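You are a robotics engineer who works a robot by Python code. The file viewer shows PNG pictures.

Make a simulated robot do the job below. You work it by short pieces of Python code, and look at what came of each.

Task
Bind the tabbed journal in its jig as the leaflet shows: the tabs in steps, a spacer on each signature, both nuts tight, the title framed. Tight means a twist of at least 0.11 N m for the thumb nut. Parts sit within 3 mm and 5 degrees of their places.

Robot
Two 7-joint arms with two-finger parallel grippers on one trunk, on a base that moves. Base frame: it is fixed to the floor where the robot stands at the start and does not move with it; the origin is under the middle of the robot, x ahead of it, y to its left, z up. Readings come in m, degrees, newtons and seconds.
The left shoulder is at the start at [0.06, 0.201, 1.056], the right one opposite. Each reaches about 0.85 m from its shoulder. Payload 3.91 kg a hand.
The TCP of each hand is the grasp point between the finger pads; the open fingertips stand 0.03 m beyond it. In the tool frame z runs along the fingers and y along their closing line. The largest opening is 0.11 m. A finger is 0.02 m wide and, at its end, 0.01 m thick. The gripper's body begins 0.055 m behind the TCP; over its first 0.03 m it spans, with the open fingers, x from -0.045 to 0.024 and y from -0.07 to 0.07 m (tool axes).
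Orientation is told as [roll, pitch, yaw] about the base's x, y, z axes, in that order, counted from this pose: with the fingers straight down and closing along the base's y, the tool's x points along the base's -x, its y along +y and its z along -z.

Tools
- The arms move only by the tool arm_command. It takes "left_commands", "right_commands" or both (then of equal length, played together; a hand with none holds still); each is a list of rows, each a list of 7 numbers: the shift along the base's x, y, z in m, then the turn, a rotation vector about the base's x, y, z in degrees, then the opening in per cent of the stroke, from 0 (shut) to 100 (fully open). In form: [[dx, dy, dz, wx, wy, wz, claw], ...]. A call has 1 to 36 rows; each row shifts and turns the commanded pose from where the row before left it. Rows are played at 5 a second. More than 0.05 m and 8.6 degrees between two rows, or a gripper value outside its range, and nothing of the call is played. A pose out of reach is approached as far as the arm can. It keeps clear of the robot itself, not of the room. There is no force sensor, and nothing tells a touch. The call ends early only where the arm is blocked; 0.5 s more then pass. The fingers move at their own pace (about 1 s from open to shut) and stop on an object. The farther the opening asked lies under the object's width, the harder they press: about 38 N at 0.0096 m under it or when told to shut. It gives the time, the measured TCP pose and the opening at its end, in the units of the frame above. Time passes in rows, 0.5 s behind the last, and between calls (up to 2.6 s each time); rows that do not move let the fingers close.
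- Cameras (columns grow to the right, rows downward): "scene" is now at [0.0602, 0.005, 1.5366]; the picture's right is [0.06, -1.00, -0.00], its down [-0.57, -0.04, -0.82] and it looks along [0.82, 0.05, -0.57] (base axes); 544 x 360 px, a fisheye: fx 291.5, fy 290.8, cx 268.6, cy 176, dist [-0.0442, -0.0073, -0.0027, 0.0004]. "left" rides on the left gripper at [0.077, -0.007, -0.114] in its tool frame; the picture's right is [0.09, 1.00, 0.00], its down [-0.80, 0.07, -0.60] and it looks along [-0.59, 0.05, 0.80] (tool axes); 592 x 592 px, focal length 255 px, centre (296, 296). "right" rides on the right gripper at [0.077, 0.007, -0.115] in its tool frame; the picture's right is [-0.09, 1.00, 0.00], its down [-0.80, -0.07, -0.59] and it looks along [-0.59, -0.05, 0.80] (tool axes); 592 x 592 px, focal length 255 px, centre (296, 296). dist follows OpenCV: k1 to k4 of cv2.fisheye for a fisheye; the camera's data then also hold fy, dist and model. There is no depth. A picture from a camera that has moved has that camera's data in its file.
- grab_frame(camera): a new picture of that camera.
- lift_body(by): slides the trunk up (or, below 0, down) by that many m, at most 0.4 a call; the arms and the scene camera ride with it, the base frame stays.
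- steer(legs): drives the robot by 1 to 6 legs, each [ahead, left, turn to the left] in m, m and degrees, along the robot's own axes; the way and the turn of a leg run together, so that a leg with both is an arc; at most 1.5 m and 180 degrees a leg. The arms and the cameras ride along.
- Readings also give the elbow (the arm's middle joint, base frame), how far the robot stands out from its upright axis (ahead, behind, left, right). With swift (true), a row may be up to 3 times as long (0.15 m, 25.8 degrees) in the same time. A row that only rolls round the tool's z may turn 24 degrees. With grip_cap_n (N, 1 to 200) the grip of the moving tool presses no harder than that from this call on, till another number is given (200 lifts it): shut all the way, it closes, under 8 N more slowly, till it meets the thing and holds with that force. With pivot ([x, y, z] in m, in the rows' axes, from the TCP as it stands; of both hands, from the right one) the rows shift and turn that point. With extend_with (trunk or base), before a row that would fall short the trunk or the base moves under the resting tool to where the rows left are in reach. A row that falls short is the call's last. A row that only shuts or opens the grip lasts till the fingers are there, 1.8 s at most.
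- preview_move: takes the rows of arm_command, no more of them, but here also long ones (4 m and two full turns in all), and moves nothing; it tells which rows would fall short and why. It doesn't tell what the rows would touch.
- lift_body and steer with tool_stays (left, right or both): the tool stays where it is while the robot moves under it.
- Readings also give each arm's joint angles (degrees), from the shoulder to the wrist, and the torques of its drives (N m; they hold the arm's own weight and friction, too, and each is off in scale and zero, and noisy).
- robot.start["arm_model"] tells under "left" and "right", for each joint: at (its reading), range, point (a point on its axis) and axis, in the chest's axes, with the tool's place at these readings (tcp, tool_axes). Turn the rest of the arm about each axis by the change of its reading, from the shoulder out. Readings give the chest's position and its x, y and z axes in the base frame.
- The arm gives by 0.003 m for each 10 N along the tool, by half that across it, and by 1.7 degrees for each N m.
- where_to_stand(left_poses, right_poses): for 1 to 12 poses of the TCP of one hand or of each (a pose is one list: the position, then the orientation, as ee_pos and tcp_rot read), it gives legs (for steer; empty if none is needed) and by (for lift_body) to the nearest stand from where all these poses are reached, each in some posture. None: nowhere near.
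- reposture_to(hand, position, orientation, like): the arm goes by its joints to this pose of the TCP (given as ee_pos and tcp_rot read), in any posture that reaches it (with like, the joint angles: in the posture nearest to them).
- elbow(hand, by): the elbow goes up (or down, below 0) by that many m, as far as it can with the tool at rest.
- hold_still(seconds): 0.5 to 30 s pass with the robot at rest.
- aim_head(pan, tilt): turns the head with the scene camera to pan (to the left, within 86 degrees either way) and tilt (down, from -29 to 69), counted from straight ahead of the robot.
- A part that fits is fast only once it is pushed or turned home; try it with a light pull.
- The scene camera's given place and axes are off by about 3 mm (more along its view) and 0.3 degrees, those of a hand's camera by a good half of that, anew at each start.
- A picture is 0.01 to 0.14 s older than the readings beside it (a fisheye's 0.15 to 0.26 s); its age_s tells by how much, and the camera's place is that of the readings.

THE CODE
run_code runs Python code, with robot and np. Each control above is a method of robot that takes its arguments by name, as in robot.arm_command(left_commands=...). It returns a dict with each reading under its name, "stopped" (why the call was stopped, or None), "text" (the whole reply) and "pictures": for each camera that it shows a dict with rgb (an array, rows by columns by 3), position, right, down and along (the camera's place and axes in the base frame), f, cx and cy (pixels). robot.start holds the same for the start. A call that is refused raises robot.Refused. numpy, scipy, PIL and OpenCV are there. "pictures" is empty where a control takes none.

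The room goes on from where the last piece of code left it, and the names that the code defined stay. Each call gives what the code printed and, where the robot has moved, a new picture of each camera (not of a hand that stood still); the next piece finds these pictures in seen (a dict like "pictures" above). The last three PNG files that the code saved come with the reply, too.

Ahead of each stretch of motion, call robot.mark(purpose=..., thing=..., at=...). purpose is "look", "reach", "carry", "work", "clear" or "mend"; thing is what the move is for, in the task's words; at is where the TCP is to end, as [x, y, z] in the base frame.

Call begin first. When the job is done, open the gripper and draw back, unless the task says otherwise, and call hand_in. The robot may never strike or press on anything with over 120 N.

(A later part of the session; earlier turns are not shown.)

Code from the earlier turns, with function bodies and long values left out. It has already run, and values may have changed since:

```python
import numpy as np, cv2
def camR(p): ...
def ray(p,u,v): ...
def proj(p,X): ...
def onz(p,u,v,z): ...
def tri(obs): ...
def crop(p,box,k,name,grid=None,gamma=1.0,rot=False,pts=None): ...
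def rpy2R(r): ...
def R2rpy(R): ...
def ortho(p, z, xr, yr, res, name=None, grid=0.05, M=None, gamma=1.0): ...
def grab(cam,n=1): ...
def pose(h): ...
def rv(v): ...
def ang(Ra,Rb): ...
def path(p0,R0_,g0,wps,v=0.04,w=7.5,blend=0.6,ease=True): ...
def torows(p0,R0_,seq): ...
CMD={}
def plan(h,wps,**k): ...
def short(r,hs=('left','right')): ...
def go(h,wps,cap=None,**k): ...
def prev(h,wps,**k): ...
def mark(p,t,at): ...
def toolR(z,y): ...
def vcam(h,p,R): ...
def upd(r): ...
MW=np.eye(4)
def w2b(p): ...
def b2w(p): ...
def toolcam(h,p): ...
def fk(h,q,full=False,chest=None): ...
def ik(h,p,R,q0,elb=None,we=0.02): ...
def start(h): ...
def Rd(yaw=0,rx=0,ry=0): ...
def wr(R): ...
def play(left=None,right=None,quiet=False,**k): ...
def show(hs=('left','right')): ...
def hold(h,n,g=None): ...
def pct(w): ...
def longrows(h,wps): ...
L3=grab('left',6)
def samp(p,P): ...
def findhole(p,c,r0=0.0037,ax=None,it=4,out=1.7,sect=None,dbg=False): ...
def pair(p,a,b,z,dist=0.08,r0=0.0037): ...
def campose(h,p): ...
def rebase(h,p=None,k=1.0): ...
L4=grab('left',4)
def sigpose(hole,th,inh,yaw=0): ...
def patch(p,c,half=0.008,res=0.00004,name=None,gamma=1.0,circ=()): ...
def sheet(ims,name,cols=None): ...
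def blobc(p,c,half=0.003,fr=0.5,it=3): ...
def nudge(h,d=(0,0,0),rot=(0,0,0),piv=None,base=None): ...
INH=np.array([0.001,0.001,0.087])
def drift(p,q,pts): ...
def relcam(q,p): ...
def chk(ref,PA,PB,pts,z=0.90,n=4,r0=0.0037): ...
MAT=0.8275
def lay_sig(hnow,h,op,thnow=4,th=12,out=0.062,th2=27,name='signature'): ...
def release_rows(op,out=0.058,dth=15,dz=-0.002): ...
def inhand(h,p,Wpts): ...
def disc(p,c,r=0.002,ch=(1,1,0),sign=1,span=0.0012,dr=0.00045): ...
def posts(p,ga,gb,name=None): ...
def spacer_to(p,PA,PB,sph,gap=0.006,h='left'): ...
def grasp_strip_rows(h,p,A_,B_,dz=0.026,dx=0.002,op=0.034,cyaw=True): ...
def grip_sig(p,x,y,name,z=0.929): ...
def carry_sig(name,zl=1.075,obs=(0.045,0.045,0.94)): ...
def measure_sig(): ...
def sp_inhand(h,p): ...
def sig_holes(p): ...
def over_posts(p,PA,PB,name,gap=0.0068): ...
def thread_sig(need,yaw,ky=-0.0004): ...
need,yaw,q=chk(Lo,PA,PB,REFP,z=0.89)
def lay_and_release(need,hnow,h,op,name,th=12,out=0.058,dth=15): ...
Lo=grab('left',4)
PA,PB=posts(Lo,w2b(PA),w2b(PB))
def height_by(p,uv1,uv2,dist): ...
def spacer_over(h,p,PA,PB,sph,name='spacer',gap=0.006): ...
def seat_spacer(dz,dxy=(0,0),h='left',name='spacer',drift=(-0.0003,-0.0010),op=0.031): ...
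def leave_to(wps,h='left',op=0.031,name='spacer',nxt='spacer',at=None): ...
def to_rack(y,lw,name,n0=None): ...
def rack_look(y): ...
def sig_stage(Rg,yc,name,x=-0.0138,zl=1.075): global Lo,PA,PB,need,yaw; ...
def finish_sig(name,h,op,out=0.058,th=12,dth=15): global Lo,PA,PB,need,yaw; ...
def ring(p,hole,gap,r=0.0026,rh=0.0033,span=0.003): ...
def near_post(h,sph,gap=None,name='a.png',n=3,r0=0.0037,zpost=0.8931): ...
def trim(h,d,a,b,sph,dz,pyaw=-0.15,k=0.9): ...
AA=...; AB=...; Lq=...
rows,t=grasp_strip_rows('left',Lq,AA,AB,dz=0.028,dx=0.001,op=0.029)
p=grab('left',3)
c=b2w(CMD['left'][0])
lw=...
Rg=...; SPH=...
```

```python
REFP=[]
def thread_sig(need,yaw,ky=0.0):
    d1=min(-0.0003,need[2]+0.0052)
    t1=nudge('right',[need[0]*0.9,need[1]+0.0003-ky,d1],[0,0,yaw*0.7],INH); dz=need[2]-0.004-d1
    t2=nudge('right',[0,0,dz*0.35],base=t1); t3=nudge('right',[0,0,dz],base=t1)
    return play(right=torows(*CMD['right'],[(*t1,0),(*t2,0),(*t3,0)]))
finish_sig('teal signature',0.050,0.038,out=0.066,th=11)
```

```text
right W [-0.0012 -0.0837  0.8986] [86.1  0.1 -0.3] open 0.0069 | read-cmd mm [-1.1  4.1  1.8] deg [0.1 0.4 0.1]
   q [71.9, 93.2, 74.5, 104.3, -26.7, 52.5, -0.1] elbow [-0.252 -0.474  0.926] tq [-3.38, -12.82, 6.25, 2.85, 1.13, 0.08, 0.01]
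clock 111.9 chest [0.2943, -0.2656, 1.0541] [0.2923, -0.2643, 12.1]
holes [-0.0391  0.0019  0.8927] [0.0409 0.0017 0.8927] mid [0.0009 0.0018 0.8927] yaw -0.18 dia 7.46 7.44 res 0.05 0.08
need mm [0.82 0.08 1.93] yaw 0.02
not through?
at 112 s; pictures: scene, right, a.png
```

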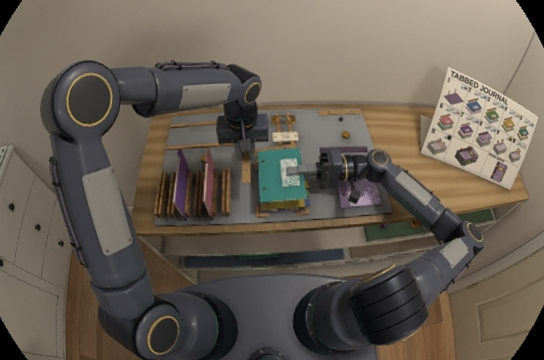

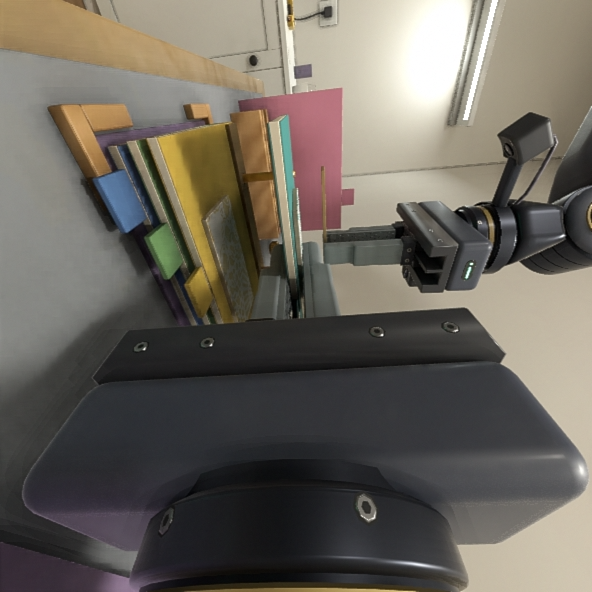

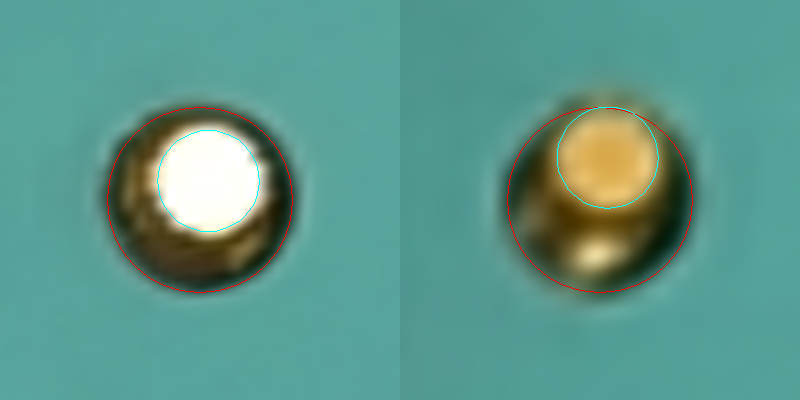

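```python
def lay_stage(name,h,op,out,th,dth=15):
    global Lo,PA,PB
    z0=PA[2]
    lay_and_release(need,PA[2]-need[2]-MAT,h,op,name,th=th,out=out,dth=dth)
    Lo=grab('left',4); Rs=grab('right',3)
    PA,PB=posts(Lo,w2b(PA),w2b(PB)); PA[2]=PB[2]=z0
    crop(Rs,(180,80,400,320),3,'a.png',grid=20); crop(Lo,(30,0,380,330),2.5,'b.png',grid=20)
lay_stage('teal signature',0.050,0.038,0.066,11)
```

```text
right W [-0.001  -0.1636  0.928 ] [64.   0.1 -0.6] open 0.0383 | read-cmd mm [-1.   2.2  2. ] deg [ 0.    0.53 -0.35]
   q [74.0, 70.0, 77.5, 105.6, -27.7, 58.0, 8.3] elbow [-0.267 -0.51   1.054] tq [-2.94, -14.08, 6.56, 0.04, 1.04, -0.09, -0.01]
clock 115.7 chest [0.2928, -0.2669, 1.0532] [0.2923, -0.2643, 12.1]
posts [-3.860e-02  7.000e-04  8.934e-01] [4.130e-02 5.000e-04 8.934e-01] mid [1.400e-03 6.000e-04 8.934e-01] yaw -0.17 score 17.1 10.9
at 116 s; pictures: scene, right, a.png, b.png
```

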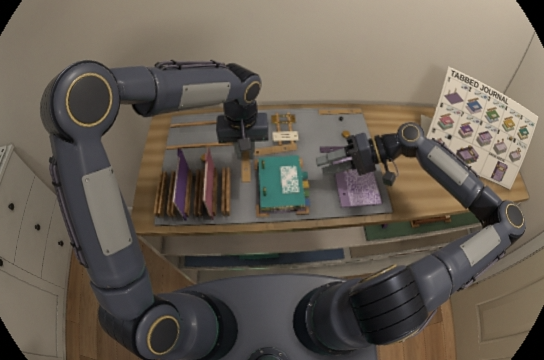

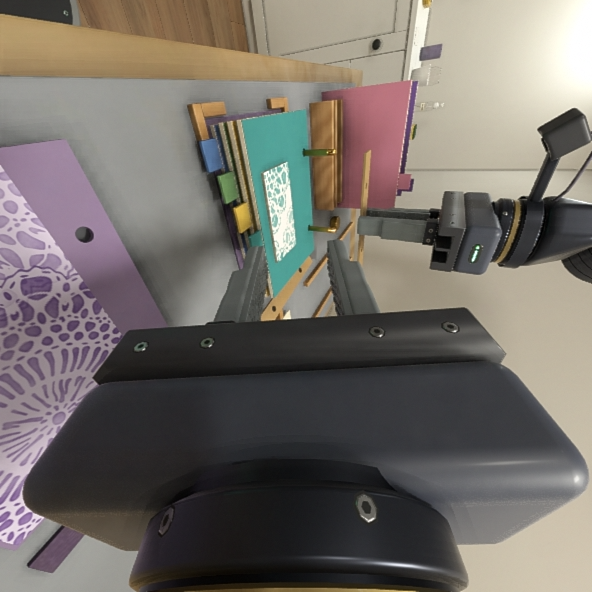

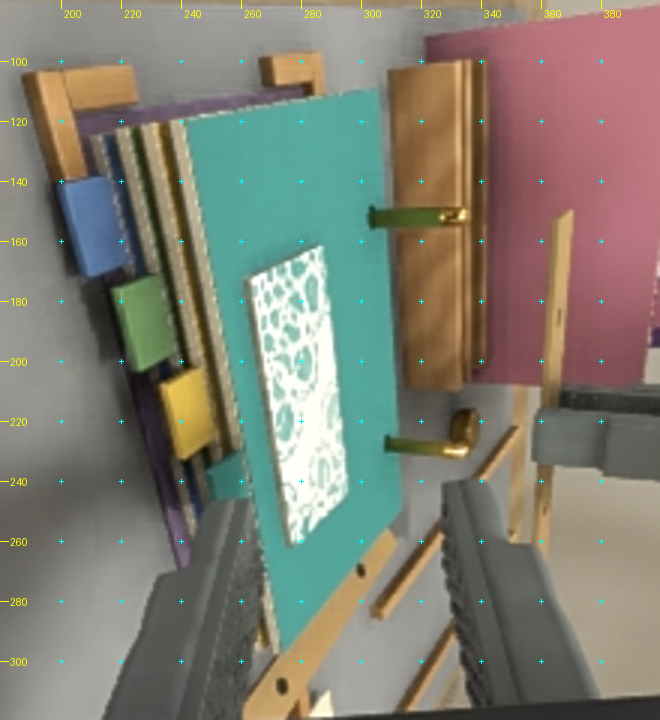

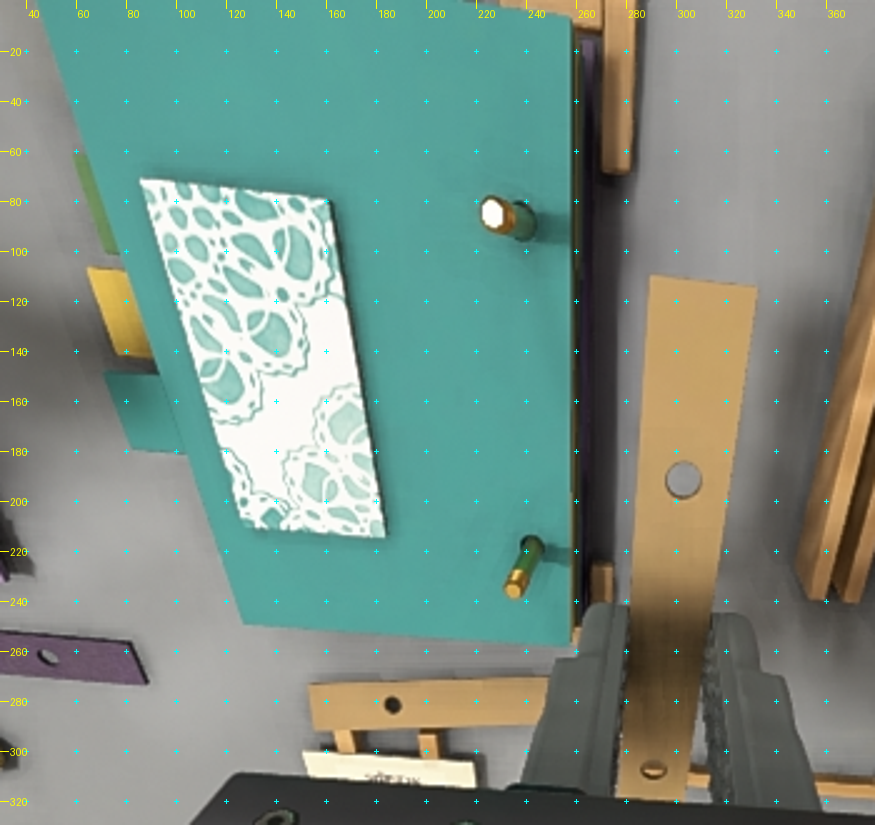

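```python
print('pocket z',height_by(Lo,(161.3,79.6),(183.5,214.6),0.08))
PA[2]=PB[2]=0.8935
spacer_over('left',Lo,PA+[-0.0008,0,0],PB+[-0.0008,0,0],SPH,gap=0.0055)
d,a,b,p=near_post('left',SPH)
```

```text
pocket z 0.8622422152389235
left W [5.000e-04 2.700e-03 9.253e-01] [ 0.   0.2 -0.1] open 0.0188 | read-cmd mm [-1.7 -0.1  1.4] deg [ 0.    0.2  -0.07]
   q [-27.3, 44.9, 7.6, 96.6, -27.6, 53.7, 51.6] elbow [-0.158  0.2    1.315] tq [-5.41, -12.97, 4.02, -3.44, -0.08, 0.16, 0.02]
clock 117.2 chest [0.2927, -0.267, 1.0532] [0.2923, -0.2643, 12.1]
holes [-0.0391  0.0017  0.8974] [0.0409 0.0015 0.8974] mid [0.0009 0.0016 0.8974] yaw -0.10 dia 7.57 7.43 res 0.06 0.06
post-hole mm [ 0.94 -2.09 -4.3 ] score 37.2 tcp [0.0018 0.0019 0.9254] [ 0.01  0.18 -0.09] in hand [[0.0409, -0.0003, 0.0281], [-0.0391, -0.0003, 0.0278]]
at 117 s; pictures: scene, left, a.png
```

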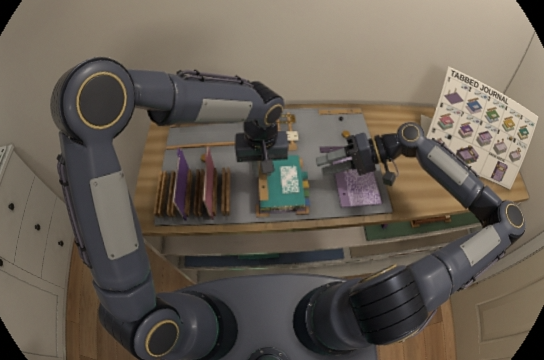

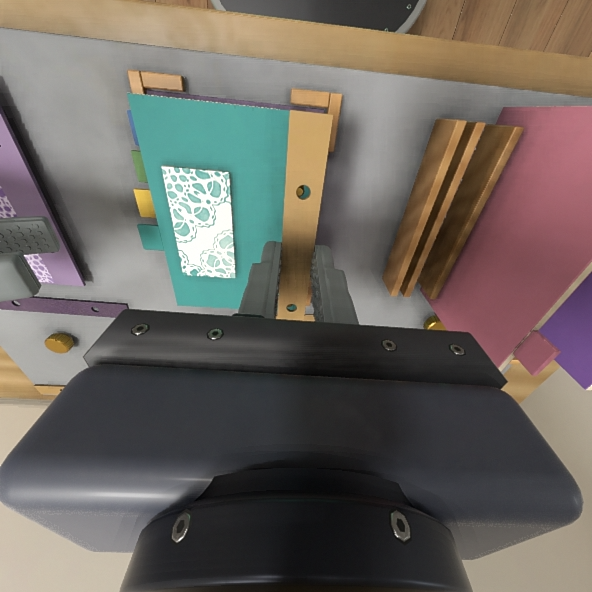

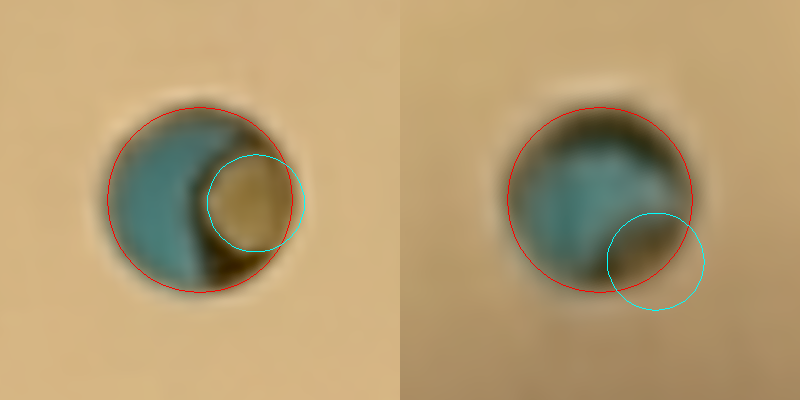

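```python
trim('left',d,a,b,SPH,-0.0004,k=0.85)
d,a,b,p=near_post('left',SPH)
crop(L4,(0,20,260,240),4.5,'b.png',grid=20,gamma=0.7)
crop(L3,(0,50,260,210),4.5,'c.png',grid=20,gamma=0.7)
```

```text
holes [-0.0384 -0.0016  0.8971] [ 0.0416 -0.0017  0.8971] mid [ 0.0016 -0.0017  0.8971] yaw -0.07 dia 7.52 7.50 res 0.07 0.05
post-hole mm [ 0.44  0.9  -3.98] score 41.7 tcp [ 0.0026 -0.0014  0.925 ] [-0.09  0.1  -0.06] in hand [[0.0409, -0.0003, 0.0279], [-0.0391, -0.0003, 0.0278]]
at 118 s; pictures: scene, a.png, b.png, c.png
```

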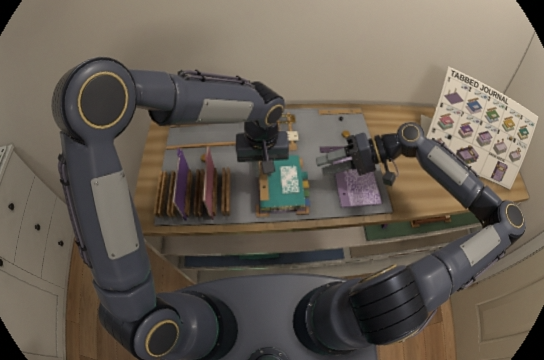

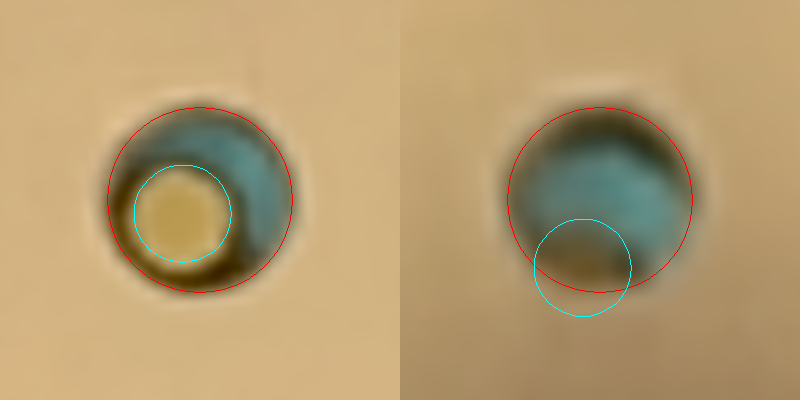

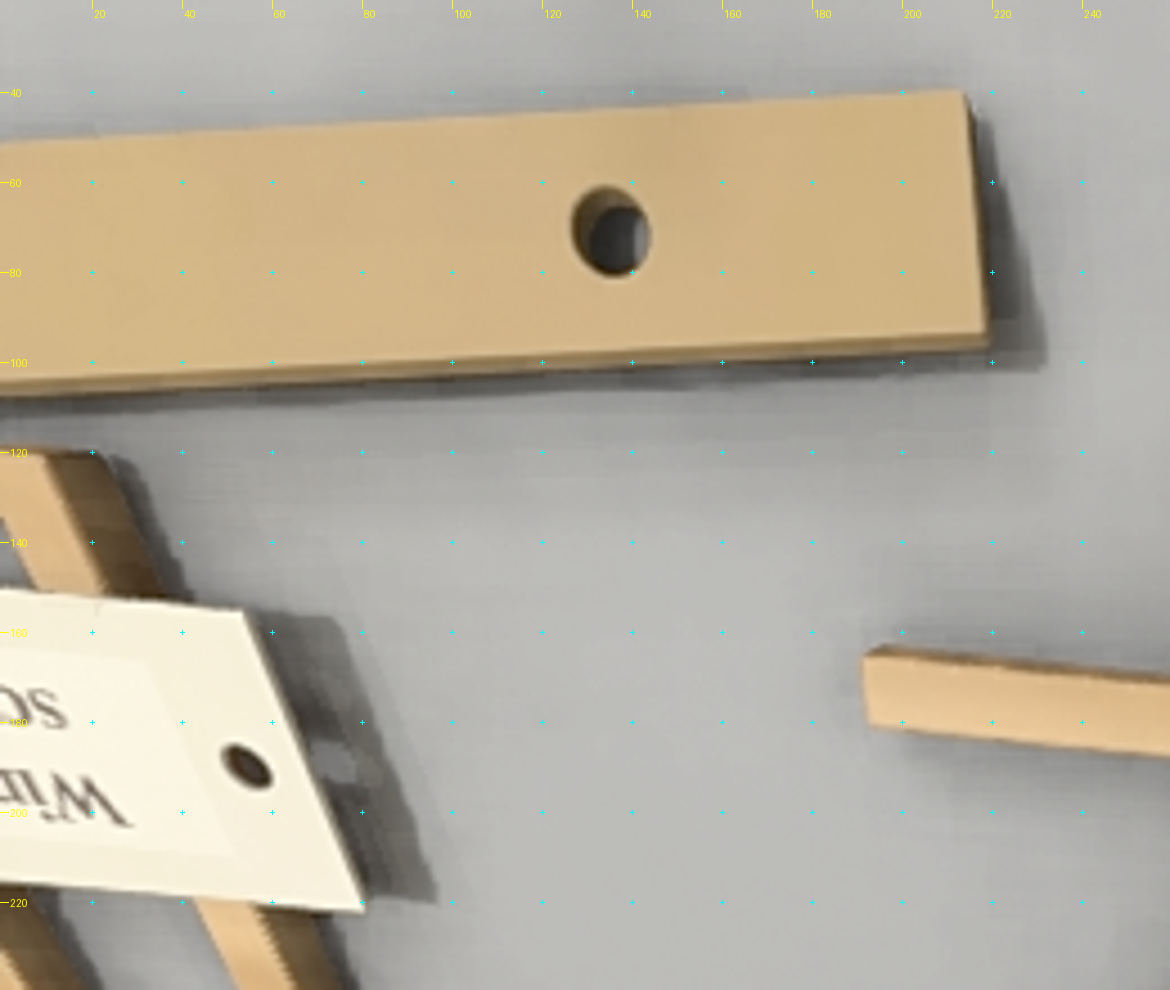

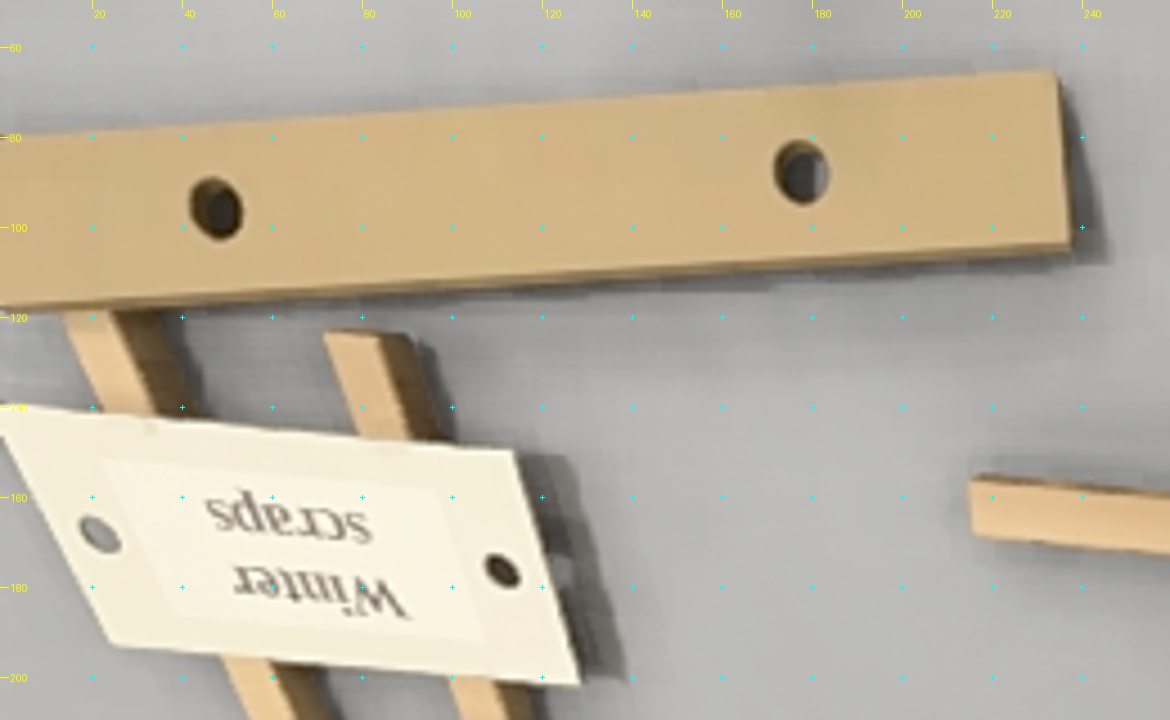

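```python
p=seat_spacer(0.8923-0.925,(0.0003,0.0004),drift=(0,-0.0003))
crop(p,(250,160,350,330),3,'a.png',grid=10)
if abs(b2w(campose('left',p)[0])[2]-0.8923)<0.003:
    c=b2w(CMD['left'][0]); mark('clear','spacer',w2b([c[0],c[1],0.94]))
    play(left=hold('left',1,pct(0.029)),quiet=True)
    mark('reach','spacer',w2b([0.1185,-0.025,0.86])); g=pct(0.029)
    r=go('left',[(w2b([c[0],c[1],0.945]),None,g,0.03),(w2b([0.09,-0.02,0.945]),Rd(-62),g),(w2b([0.1185,-0.025,0.915]),Rd(-82.4),g),(w2b([0.1185,-0.025,0.895]),Rd(-82.4),g,0.015)])
    Lq=grab('left',4)
    print(b2w(campose('left',Lq)[0]),wr(campose('left',Lq)[1]))
    ortho(Lq,0.833,(0.06,0.20),(-0.13,0.07),0.0002,'b.png',grid=0.01,M=MW)
```

```text
left W [ 0.0027 -0.      0.8898] [ 0.   0.1 -0.1] open 0.0188 | read-cmd mm [-0.6 -1.2 -1. ] deg [ 0.    0.1  -0.03]
   q [-26.4, 48.9, 7.2, 97.2, -30.1, 49.2, 53.5] elbow [-0.141  0.19   1.299] tq [-5.74, -12.24, 4.48, -2.17, 0.18, 0.43, -0.05]
clock 119.2 chest [0.2939, -0.2663, 1.0509] [0.2924, -0.2643, 12.1]
left W [ 0.1183 -0.0262  0.8973] [ -0.1   0.4 -82.3] open 0.0287 | read-cmd mm [-0.2 -1.2  2.3] deg [0.38 0.15 0.1 ]
   q [-15.2, 65.4, 24.2, 66.3, -43.3, 68.7, -32.6] elbow [-0.073  0.193  1.217] tq [-7.48, -17.32, 5.48, -3.16, -0.04, 0.25, 0.06]
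clock 123.7 chest [0.2943, -0.266, 1.0573] [0.2923, -0.2643, 12.1]
[ 0.11900363 -0.02542445  0.8951763 ] [ -0.22   0.37 -82.28]
at 124 s; pictures: scene, left, a.png, b.png
```

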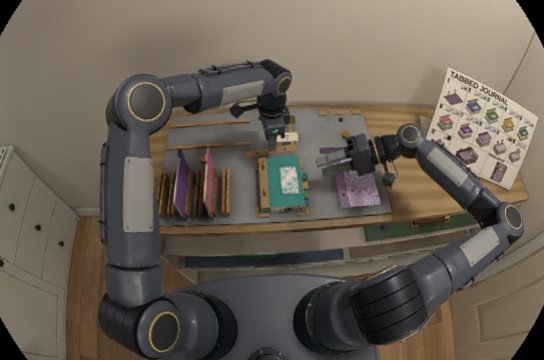

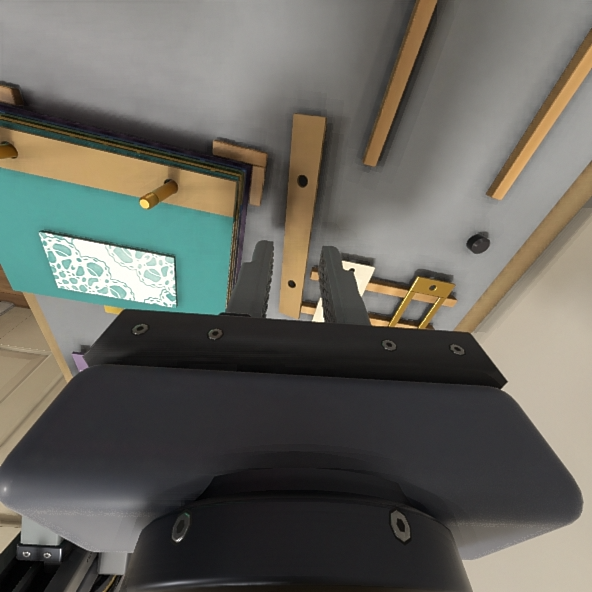

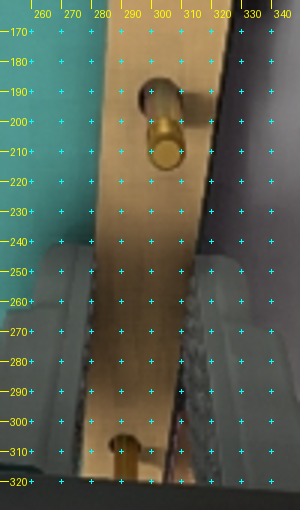

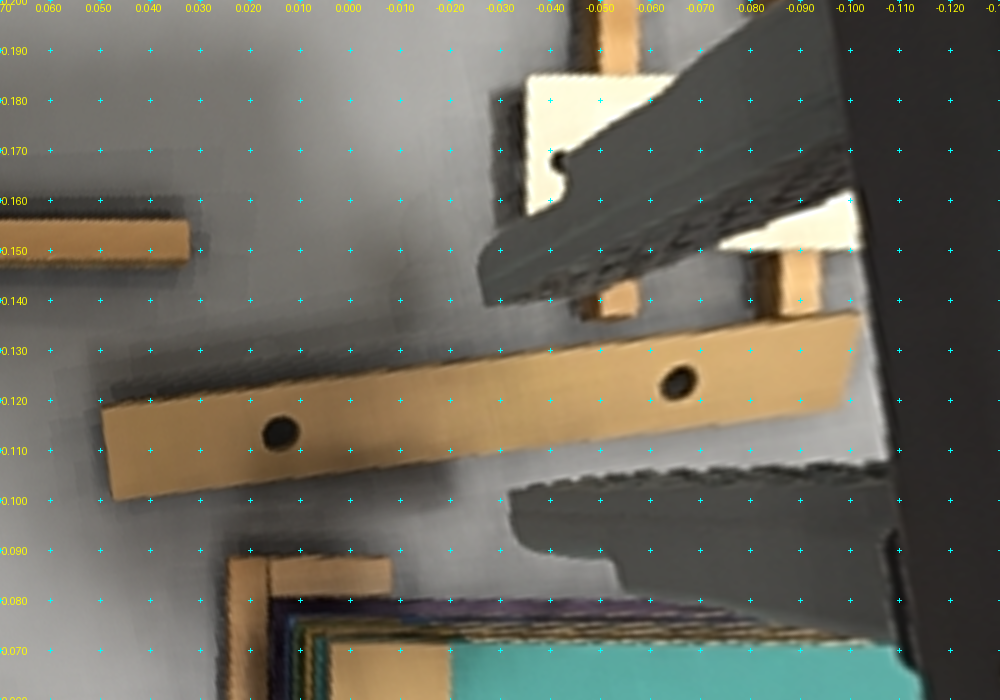

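```python
tw=b2w(campose('left',Lq)[0]); u=np.array([np.sin(np.radians(82.4)),np.cos(np.radians(82.4)),0])  # across, away from me
m=np.array([0.1187,-0.0265,0.8625]); g=pct(0.029)
t1=nudge('left',m-tw); t2=nudge('left',-0.009*u,base=t1); t3=nudge('left',0.004*u+[0,0,-0.001],base=t2)
mark('work','spacer',t3[0])
rows=plan('left',[(*t1,g)],v=0.016)+torows(*t1,[((t1[0]+t2[0])/2,t1[1],g),(*t2,g),(*t2,g),(*t3,g)])
r=play(left=rows)
Lq=grab('left',4); print(b2w(campose('left',Lq)[0]),wr(campose('left',Lq)[1]))
ortho(Lq,0.831,(0.06,0.20),(-0.13,0.07),0.0002,'b.png',grid=0.01,M=MW)
```

```text
left W [ 0.113  -0.0279  0.8628] [ -0.1   0.3 -82.2] open 0.0287 | read-cmd mm [-0.3 -1.1  1.5] deg [0.28 0.14 0.2 ]
   q [-15.0, 67.8, 22.7, 68.0, -44.4, 64.5, -31.2] elbow [-0.067  0.191  1.202] tq [-7.2, -16.69, 5.48, -3.48, -0.01, 0.3, -0.03]
clock 125.6 chest [0.2943, -0.2661, 1.0572] [0.2923, -0.2643, 12.1]
[ 0.11456969 -0.02805395  0.86166033] [ -0.13   0.32 -82.24]
at 126 s; pictures: scene, left, b.png
```

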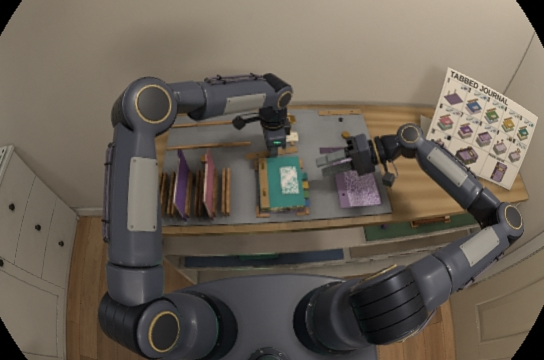

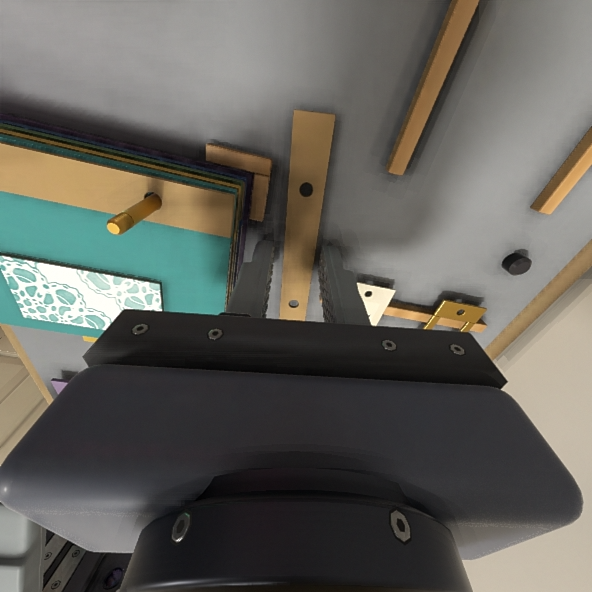

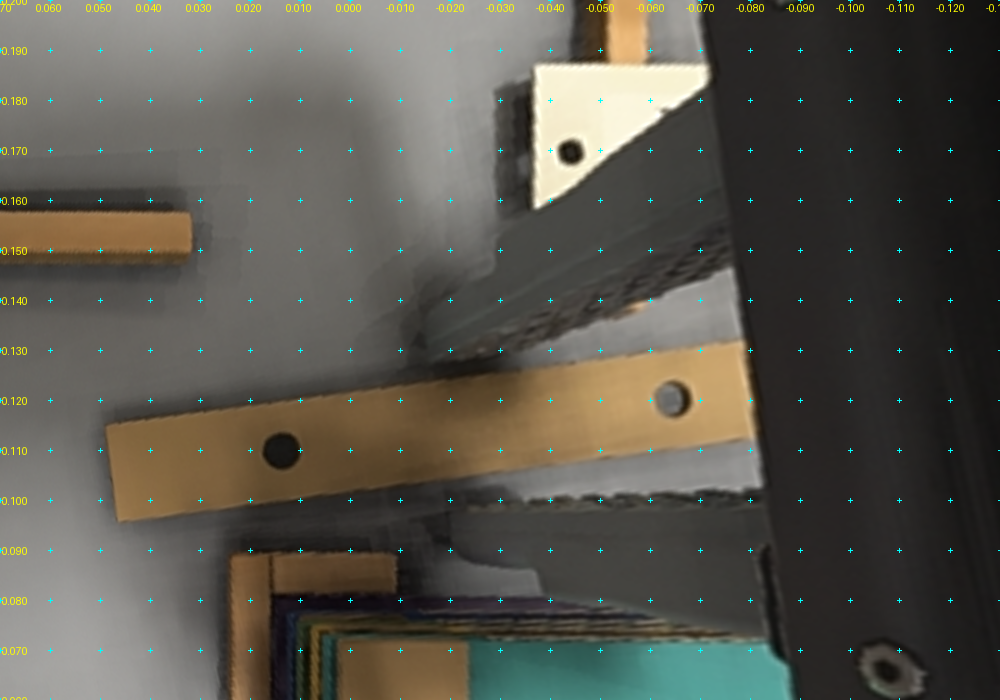

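```python
BA_,BB_=pair(Lq,(0.110,0.0138),(0.1203,-0.0645),0.831)
rows,t=grasp_strip_rows('left',Lq,BA_,BB_,dz=0.0283,dx=0.001,op=0.029)
mark('reach','spacer',t[0]); r=play(left=torows(*CMD['left'],[(*t,pct(0.029)),(*t,0)]))
p=grab('left',3); SPH=sp_inhand('left',p); print(b2w(campose('left',p)[0]))
```

```text
holes [0.1104 0.0132 0.8294] [ 0.1209 -0.0661  0.8294] mid [ 0.1156 -0.0264  0.8294] yaw -82.40 dia 7.52 7.42 res 0.03 0.07
move [ 1.2  0.6 -3.9] -0.16
left W [ 0.1152 -0.0264  0.859 ] [ -0.1   0.1 -82.3] open 0.019 | read-cmd mm [ 0.7 -0.2  1.6] deg [0.09 0.11 0.26]
   q [-14.7, 68.2, 22.6, 68.0, -44.5, 63.9, -31.2] elbow [-0.063  0.189  1.203] tq [-6.47, -16.35, 4.92, -2.31, -0.08, 0.26, -0.01]
clock 126.4 chest [0.2942, -0.2661, 1.0573] [0.2923, -0.2643, 12.1]
holes [0.1093 0.0132 0.832 ] [ 0.1196 -0.0661  0.832 ] mid [ 0.1144 -0.0265  0.832 ] yaw -82.63 dia 7.42 7.36 res 0.04 0.04
in hand [[ 0.0411  0.      0.0282]
 [-0.0389 -0.0004  0.028 ]]
[ 0.11482886 -0.02759634  0.86006185]
at 126 s; pictures: scene, left
```

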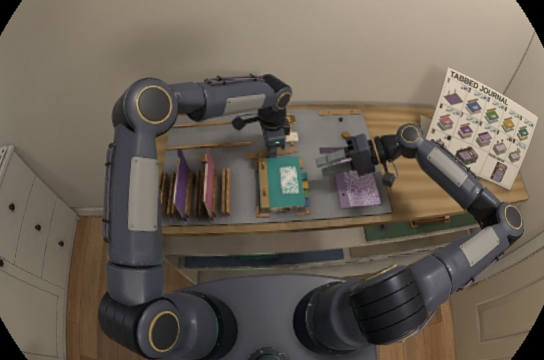

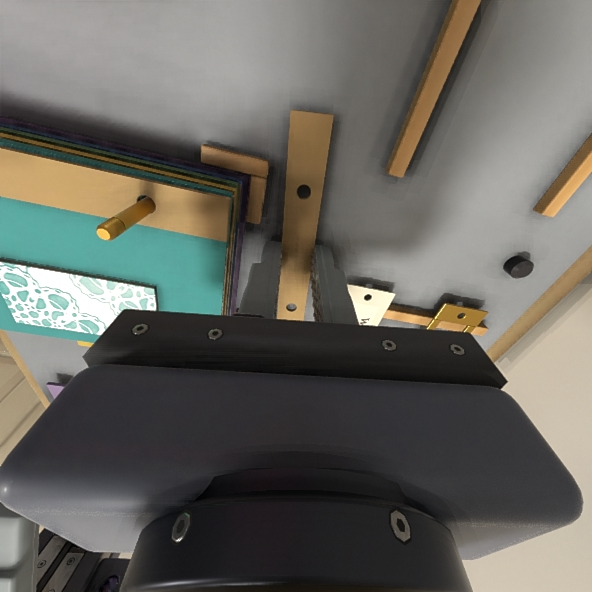

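```python
c=b2w(CMD['left'][0])
lw=[(w2b([c[0],c[1],0.90]),None,0,0.025),(w2b([c[0]+0.01,c[1]+0.02,0.99]),Rd(-70),0),(w2b([0.15,0.37,1.02]),Rd(),0)]
if to_rack(0.135,lw,'pink signature',n0=8):
    Rg,yc=rack_look(0.135); SPH=sp_inhand('left',grab('left',3))
```

```text
22
every row is in reach
left W [0.1501 0.3727 1.0199] [ 0.3  0.4 -0.2] open 0.019 | read-cmd mm [ 0.1  2.7 -0.1] deg [ 0.3  0.4 -0.2]
   q [13.4, 40.2, 10.1, 58.9, -27.2, 80.4, -2.5] elbow [-0.157  0.358  1.282] tq [-6.87, -16.11, 4.08, -4.55, -0.08, 0.22, 0.03]
right W [-0.0128  0.1376  0.9975] [-0.  -0.1  0. ] open 0.0262 | read-cmd mm [1.7 2.6 2.5] deg [ 0.  -0.1 -0.5]
   q [-17.1, 57.7, 47.7, 81.2, -51.3, 80.5, 76.6] elbow [-0.089 -0.164  1.253] tq [-4.32, -16.47, 5.12, -3.86, 0.11, -0.01, -0.04]
clock 132.1 chest [0.2953, -0.2636, 1.0557] [0.2923, -0.2643, 12.1]
edge y 0.1351 x -0.0944..0.0652 tcp [-0.0124  0.1363  0.9967] [-0.04 -0.15 -0.  ]
holes [0.1091 0.3726 0.9918] [0.1891 0.372  0.9918] mid [0.1491 0.3723 0.9918] yaw -0.44 dia 7.77 7.40 res 0.07 0.17
in hand [[ 0.0411 -0.0002  0.0285]
 [-0.0389 -0.0005  0.028 ]]
at 132 s; pictures: scene, right, left, a.png
```

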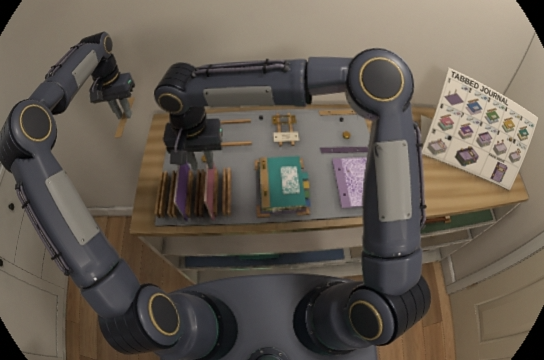

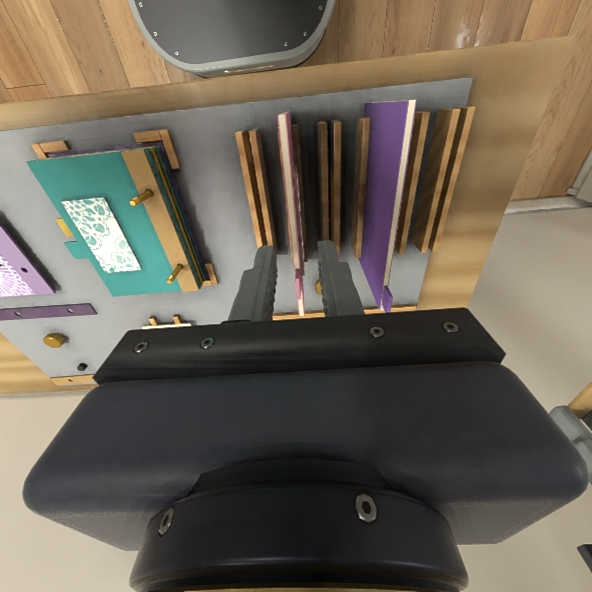

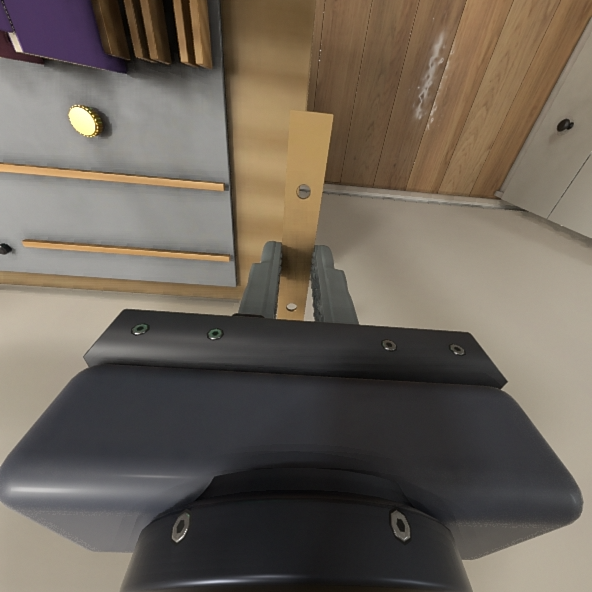

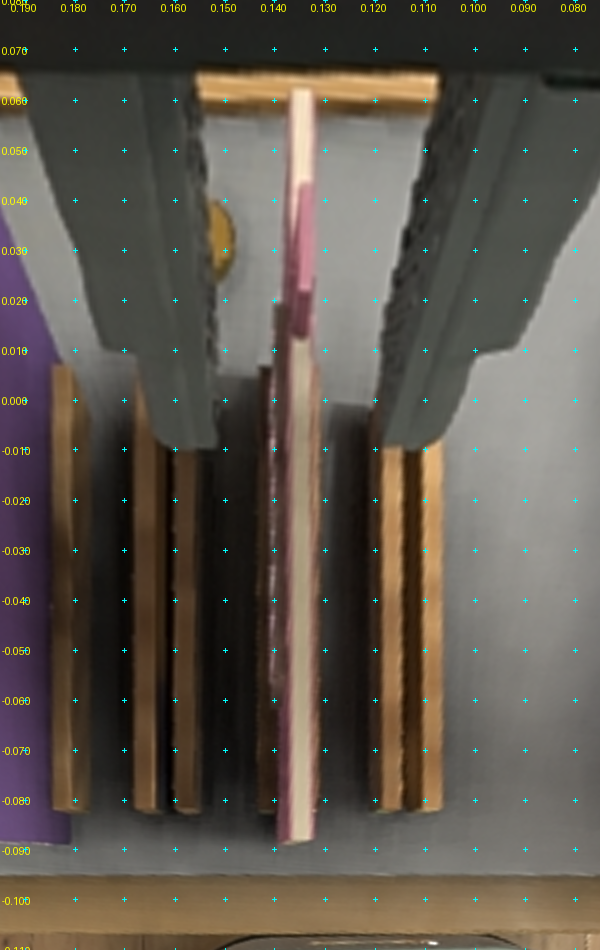

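```python
sig_stage(Rg,0.1349,'pink signature',x=-0.0128,zl=1.055)
```

```text
right W [-0.0151  0.139   0.9298] [ 0.   0.2 -0.2] open 0.0071 | read-cmd mm [0.2 3.9 2.5] deg [-0.   0.2 -0.7]
   q [-15.2, 63.5, 45.2, 85.5, -56.8, 73.2, 79.9] elbow [-0.069 -0.155  1.225] tq [-4.35, -17.47, 5.66, -3.22, 0.16, -0.15, -0.03]
clock 133.9 chest [0.295, -0.2634, 1.0574] [0.2923, -0.2644, 12.1]
22 every row is in reach
left W [0.0461 0.0438 0.9423] [0.  0.3 0.2] open 0.019 | read-cmd mm [ 1.1 -1.2  2.3] deg [-0.   0.3  0.2]
   q [-17.7, 44.5, 12.4, 90.8, -30.9, 59.4, 46.0] elbow [-0.143  0.239  1.309] tq [-6.22, -12.69, 4.41, -3.77, -0.07, 0.13, 0.04]
right W [ 0.0018 -0.1092  0.909 ] [85.9  0.3 -0.2] open 0.0072 | read-cmd mm [ 0.8  0.6 -1.1] deg [-0.1  0.6 -0.2]
   q [74.3, 94.8, 79.6, 103.2, -30.1, 58.0, 4.3] elbow [-0.265 -0.476  0.92 ] tq [-3.29, -12.17, 6.09, 2.64, 1.12, -0.12, -0.03]
clock 139.5 chest [0.2939, -0.265, 1.0563] [0.2923, -0.2643, 12.1]
posts [-3.860e-02 -1.000e-04  8.941e-01] [ 4.140e-02 -4.000e-04  8.941e-01] mid [ 1.400e-03 -3.000e-04  8.941e-01] yaw -0.22 score 16.9 12.9
holes [-0.0364 -0.0218  0.9035] [ 0.0436 -0.0224  0.9035] mid [ 0.0036 -0.0221  0.9035] yaw -0.44 dia 7.49 7.22 res 0.04 0.09
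move [-2.1 22.1 -2.5] 0.22
right W [-2.00e-04 -8.48e-02  9.07e-01] [86.   0.3  0.2] open 0.0072 | read-cmd mm [ 0.6  2.9 -0.5] deg [-0.    0.6  -0.02]
   q [72.3, 96.3, 78.6, 104.5, -32.1, 54.9, 5.4] elbow [-0.256 -0.469  0.913] tq [-2.54, -12.04, 6.44, 2.96, 1.05, -0.05, 0.04]
clock 140.6 chest [0.2948, -0.2658, 1.0565] [0.2923, -0.2643, 12.1]
holes [-0.0389  0.0021  0.9016] [0.0411 0.0022 0.9016] mid [0.0011 0.0021 0.9016] yaw 0.11 dia 7.35 7.17 res 0.03 0.08
need mm [ 0.33 -2.38 -7.43] yaw -0.33
at 141 s; pictures: scene, right, left, b.png, a.png
```

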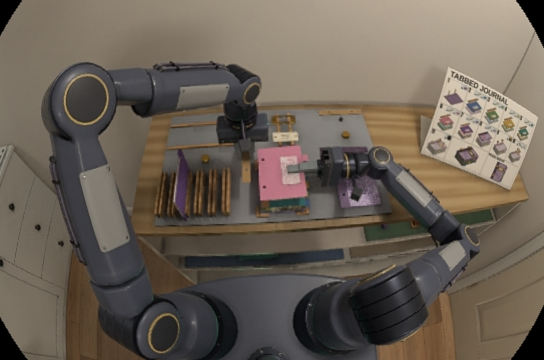

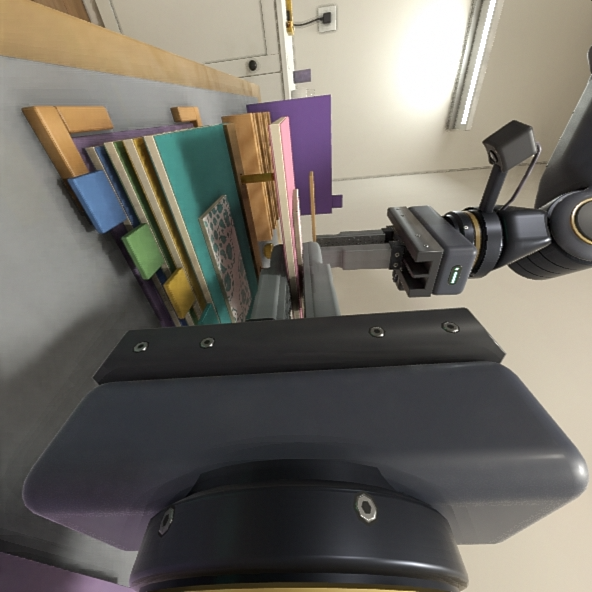

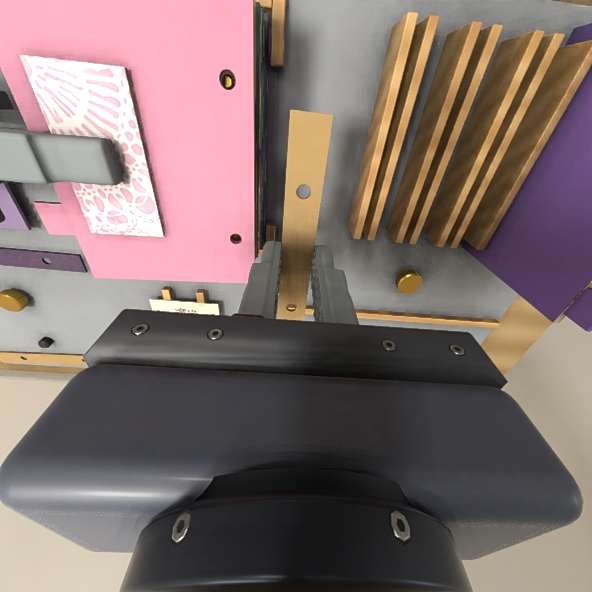

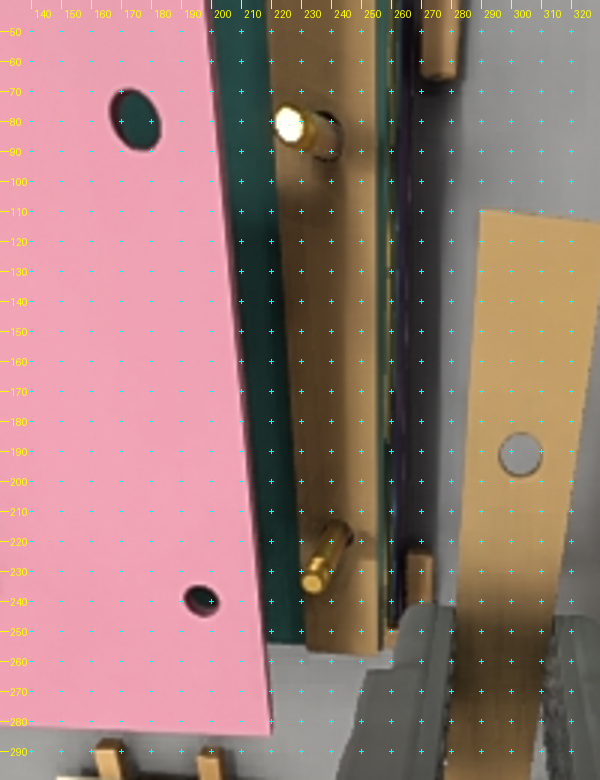

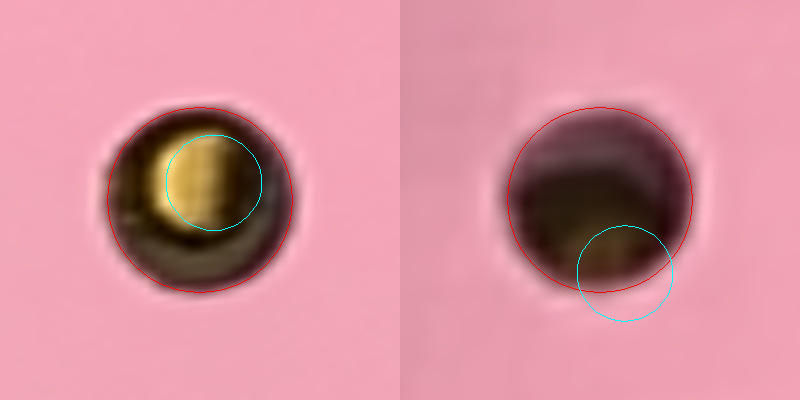

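```python
PA[1]+=0.00035; PB[1]+=0.00035
t1=nudge('right',[0.0003,-0.0017,-0.0017],[0,0,-0.25],INH)
play(right=torows(*CMD['right'],[(*t1,0)]),quiet=True)
need,yaw,q=chk(Lo,PA,PB,REFP)
if np.hypot(*need[:2])<0.0013:
    thread_sig(need,yaw); need,yaw,q=chk(Lo,PA,PB,REFP,z=0.89)
```

```text
holes [-3.840e-02  1.000e-04  9.009e-01] [ 4.160e-02 -6.000e-04  9.009e-01] mid [ 1.600e-03 -3.000e-04  9.009e-01] yaw -0.49 dia 7.51 7.12 res 0.08 0.11
need mm [-0.22  0.35 -6.73] yaw 0.27
right W [ 0.     -0.0849  0.896 ] [86.   0.2 -0.2] open 0.0072 | read-cmd mm [0.8 3.9 0.9] deg [ 0.    0.5  -0.36]
   q [72.9, 97.2, 77.5, 103.9, -32.5, 54.9, 4.1] elbow [-0.258 -0.47   0.907] tq [-2.61, -11.95, 5.96, 3.53, 1.07, -0.13, -0.03]
clock 142.2 chest [0.2948, -0.2659, 1.0565] [0.2923, -0.2643, 12.1]
holes [-0.0381  0.0009  0.8907] [4.190e-02 5.000e-04 8.907e-01] mid [1.900e-03 7.000e-04 8.907e-01] yaw -0.30 dia 7.80 7.53 res 0.10 0.13
need mm [-0.44 -0.58  3.44] yaw 0.08
at 142 s; pictures: scene, right, a.png
```

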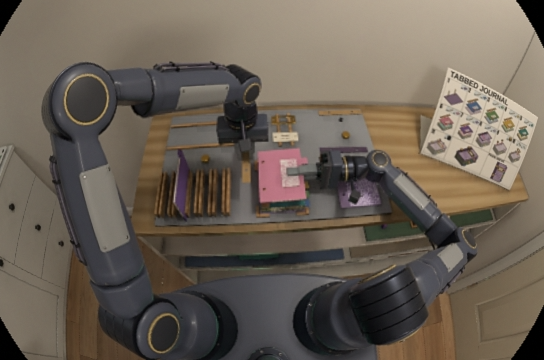

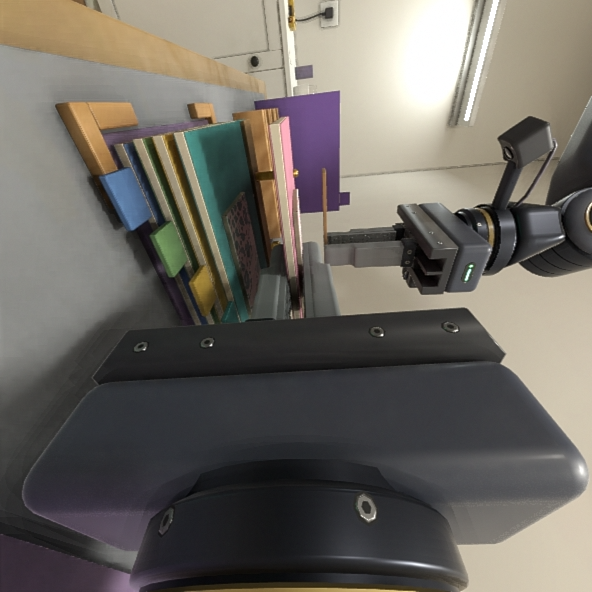

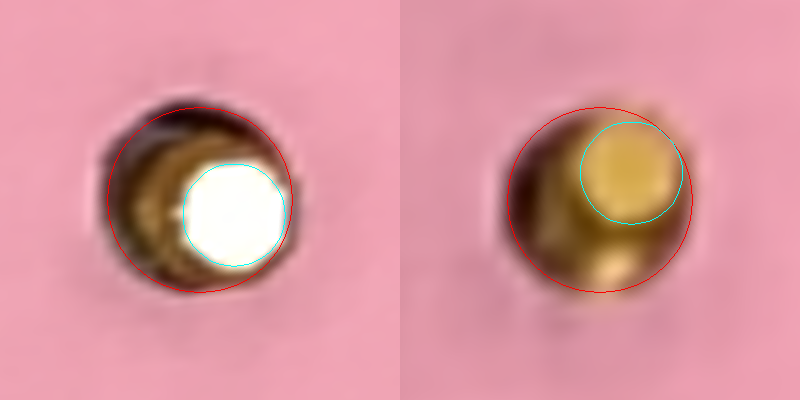

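```python
def lay_stage(name,h,op,out,th,dth=15):
    global Lo,PA,PB
    lay_and_release(need,PA[2]-need[2]-MAT,h,op,name,th=th,out=out,dth=dth)
    Lo=grab('left',4); Rs=grab('right',3)
    PA,PB=posts(Lo,w2b(PA),w2b(PB),'c.png')
    crop(Rs,(180,80,400,320),3,'a.png',grid=20); crop(Lo,(30,0,380,330),2.5,'b.png',grid=20)
lay_stage('pink signature',0.054,0.028,0.058,10,dth=10)
```

```text
right W [ 0.     -0.1603  0.9299] [70.1  0.2 -0.1] open 0.0282 | read-cmd mm [1.4 2.7 2.5] deg [ 0.1   0.44 -0.34]
   q [75.6, 79.2, 81.9, 104.1, -31.5, 61.9, 10.3] elbow [-0.272 -0.508  1.005] tq [-2.76, -13.47, 6.39, 0.85, 1.08, -0.09, 0.0]
clock 145.6 chest [0.2931, -0.2656, 1.0556] [0.2923, -0.2643, 12.1]
posts [-3.880e-02  3.000e-04  8.912e-01] [4.120e-02 2.000e-04 8.912e-01] mid [1.200e-03 3.000e-04 8.912e-01] yaw -0.06 score 16.4 7.7
at 146 s; pictures: scene, right, c.png, a.png, b.png
```

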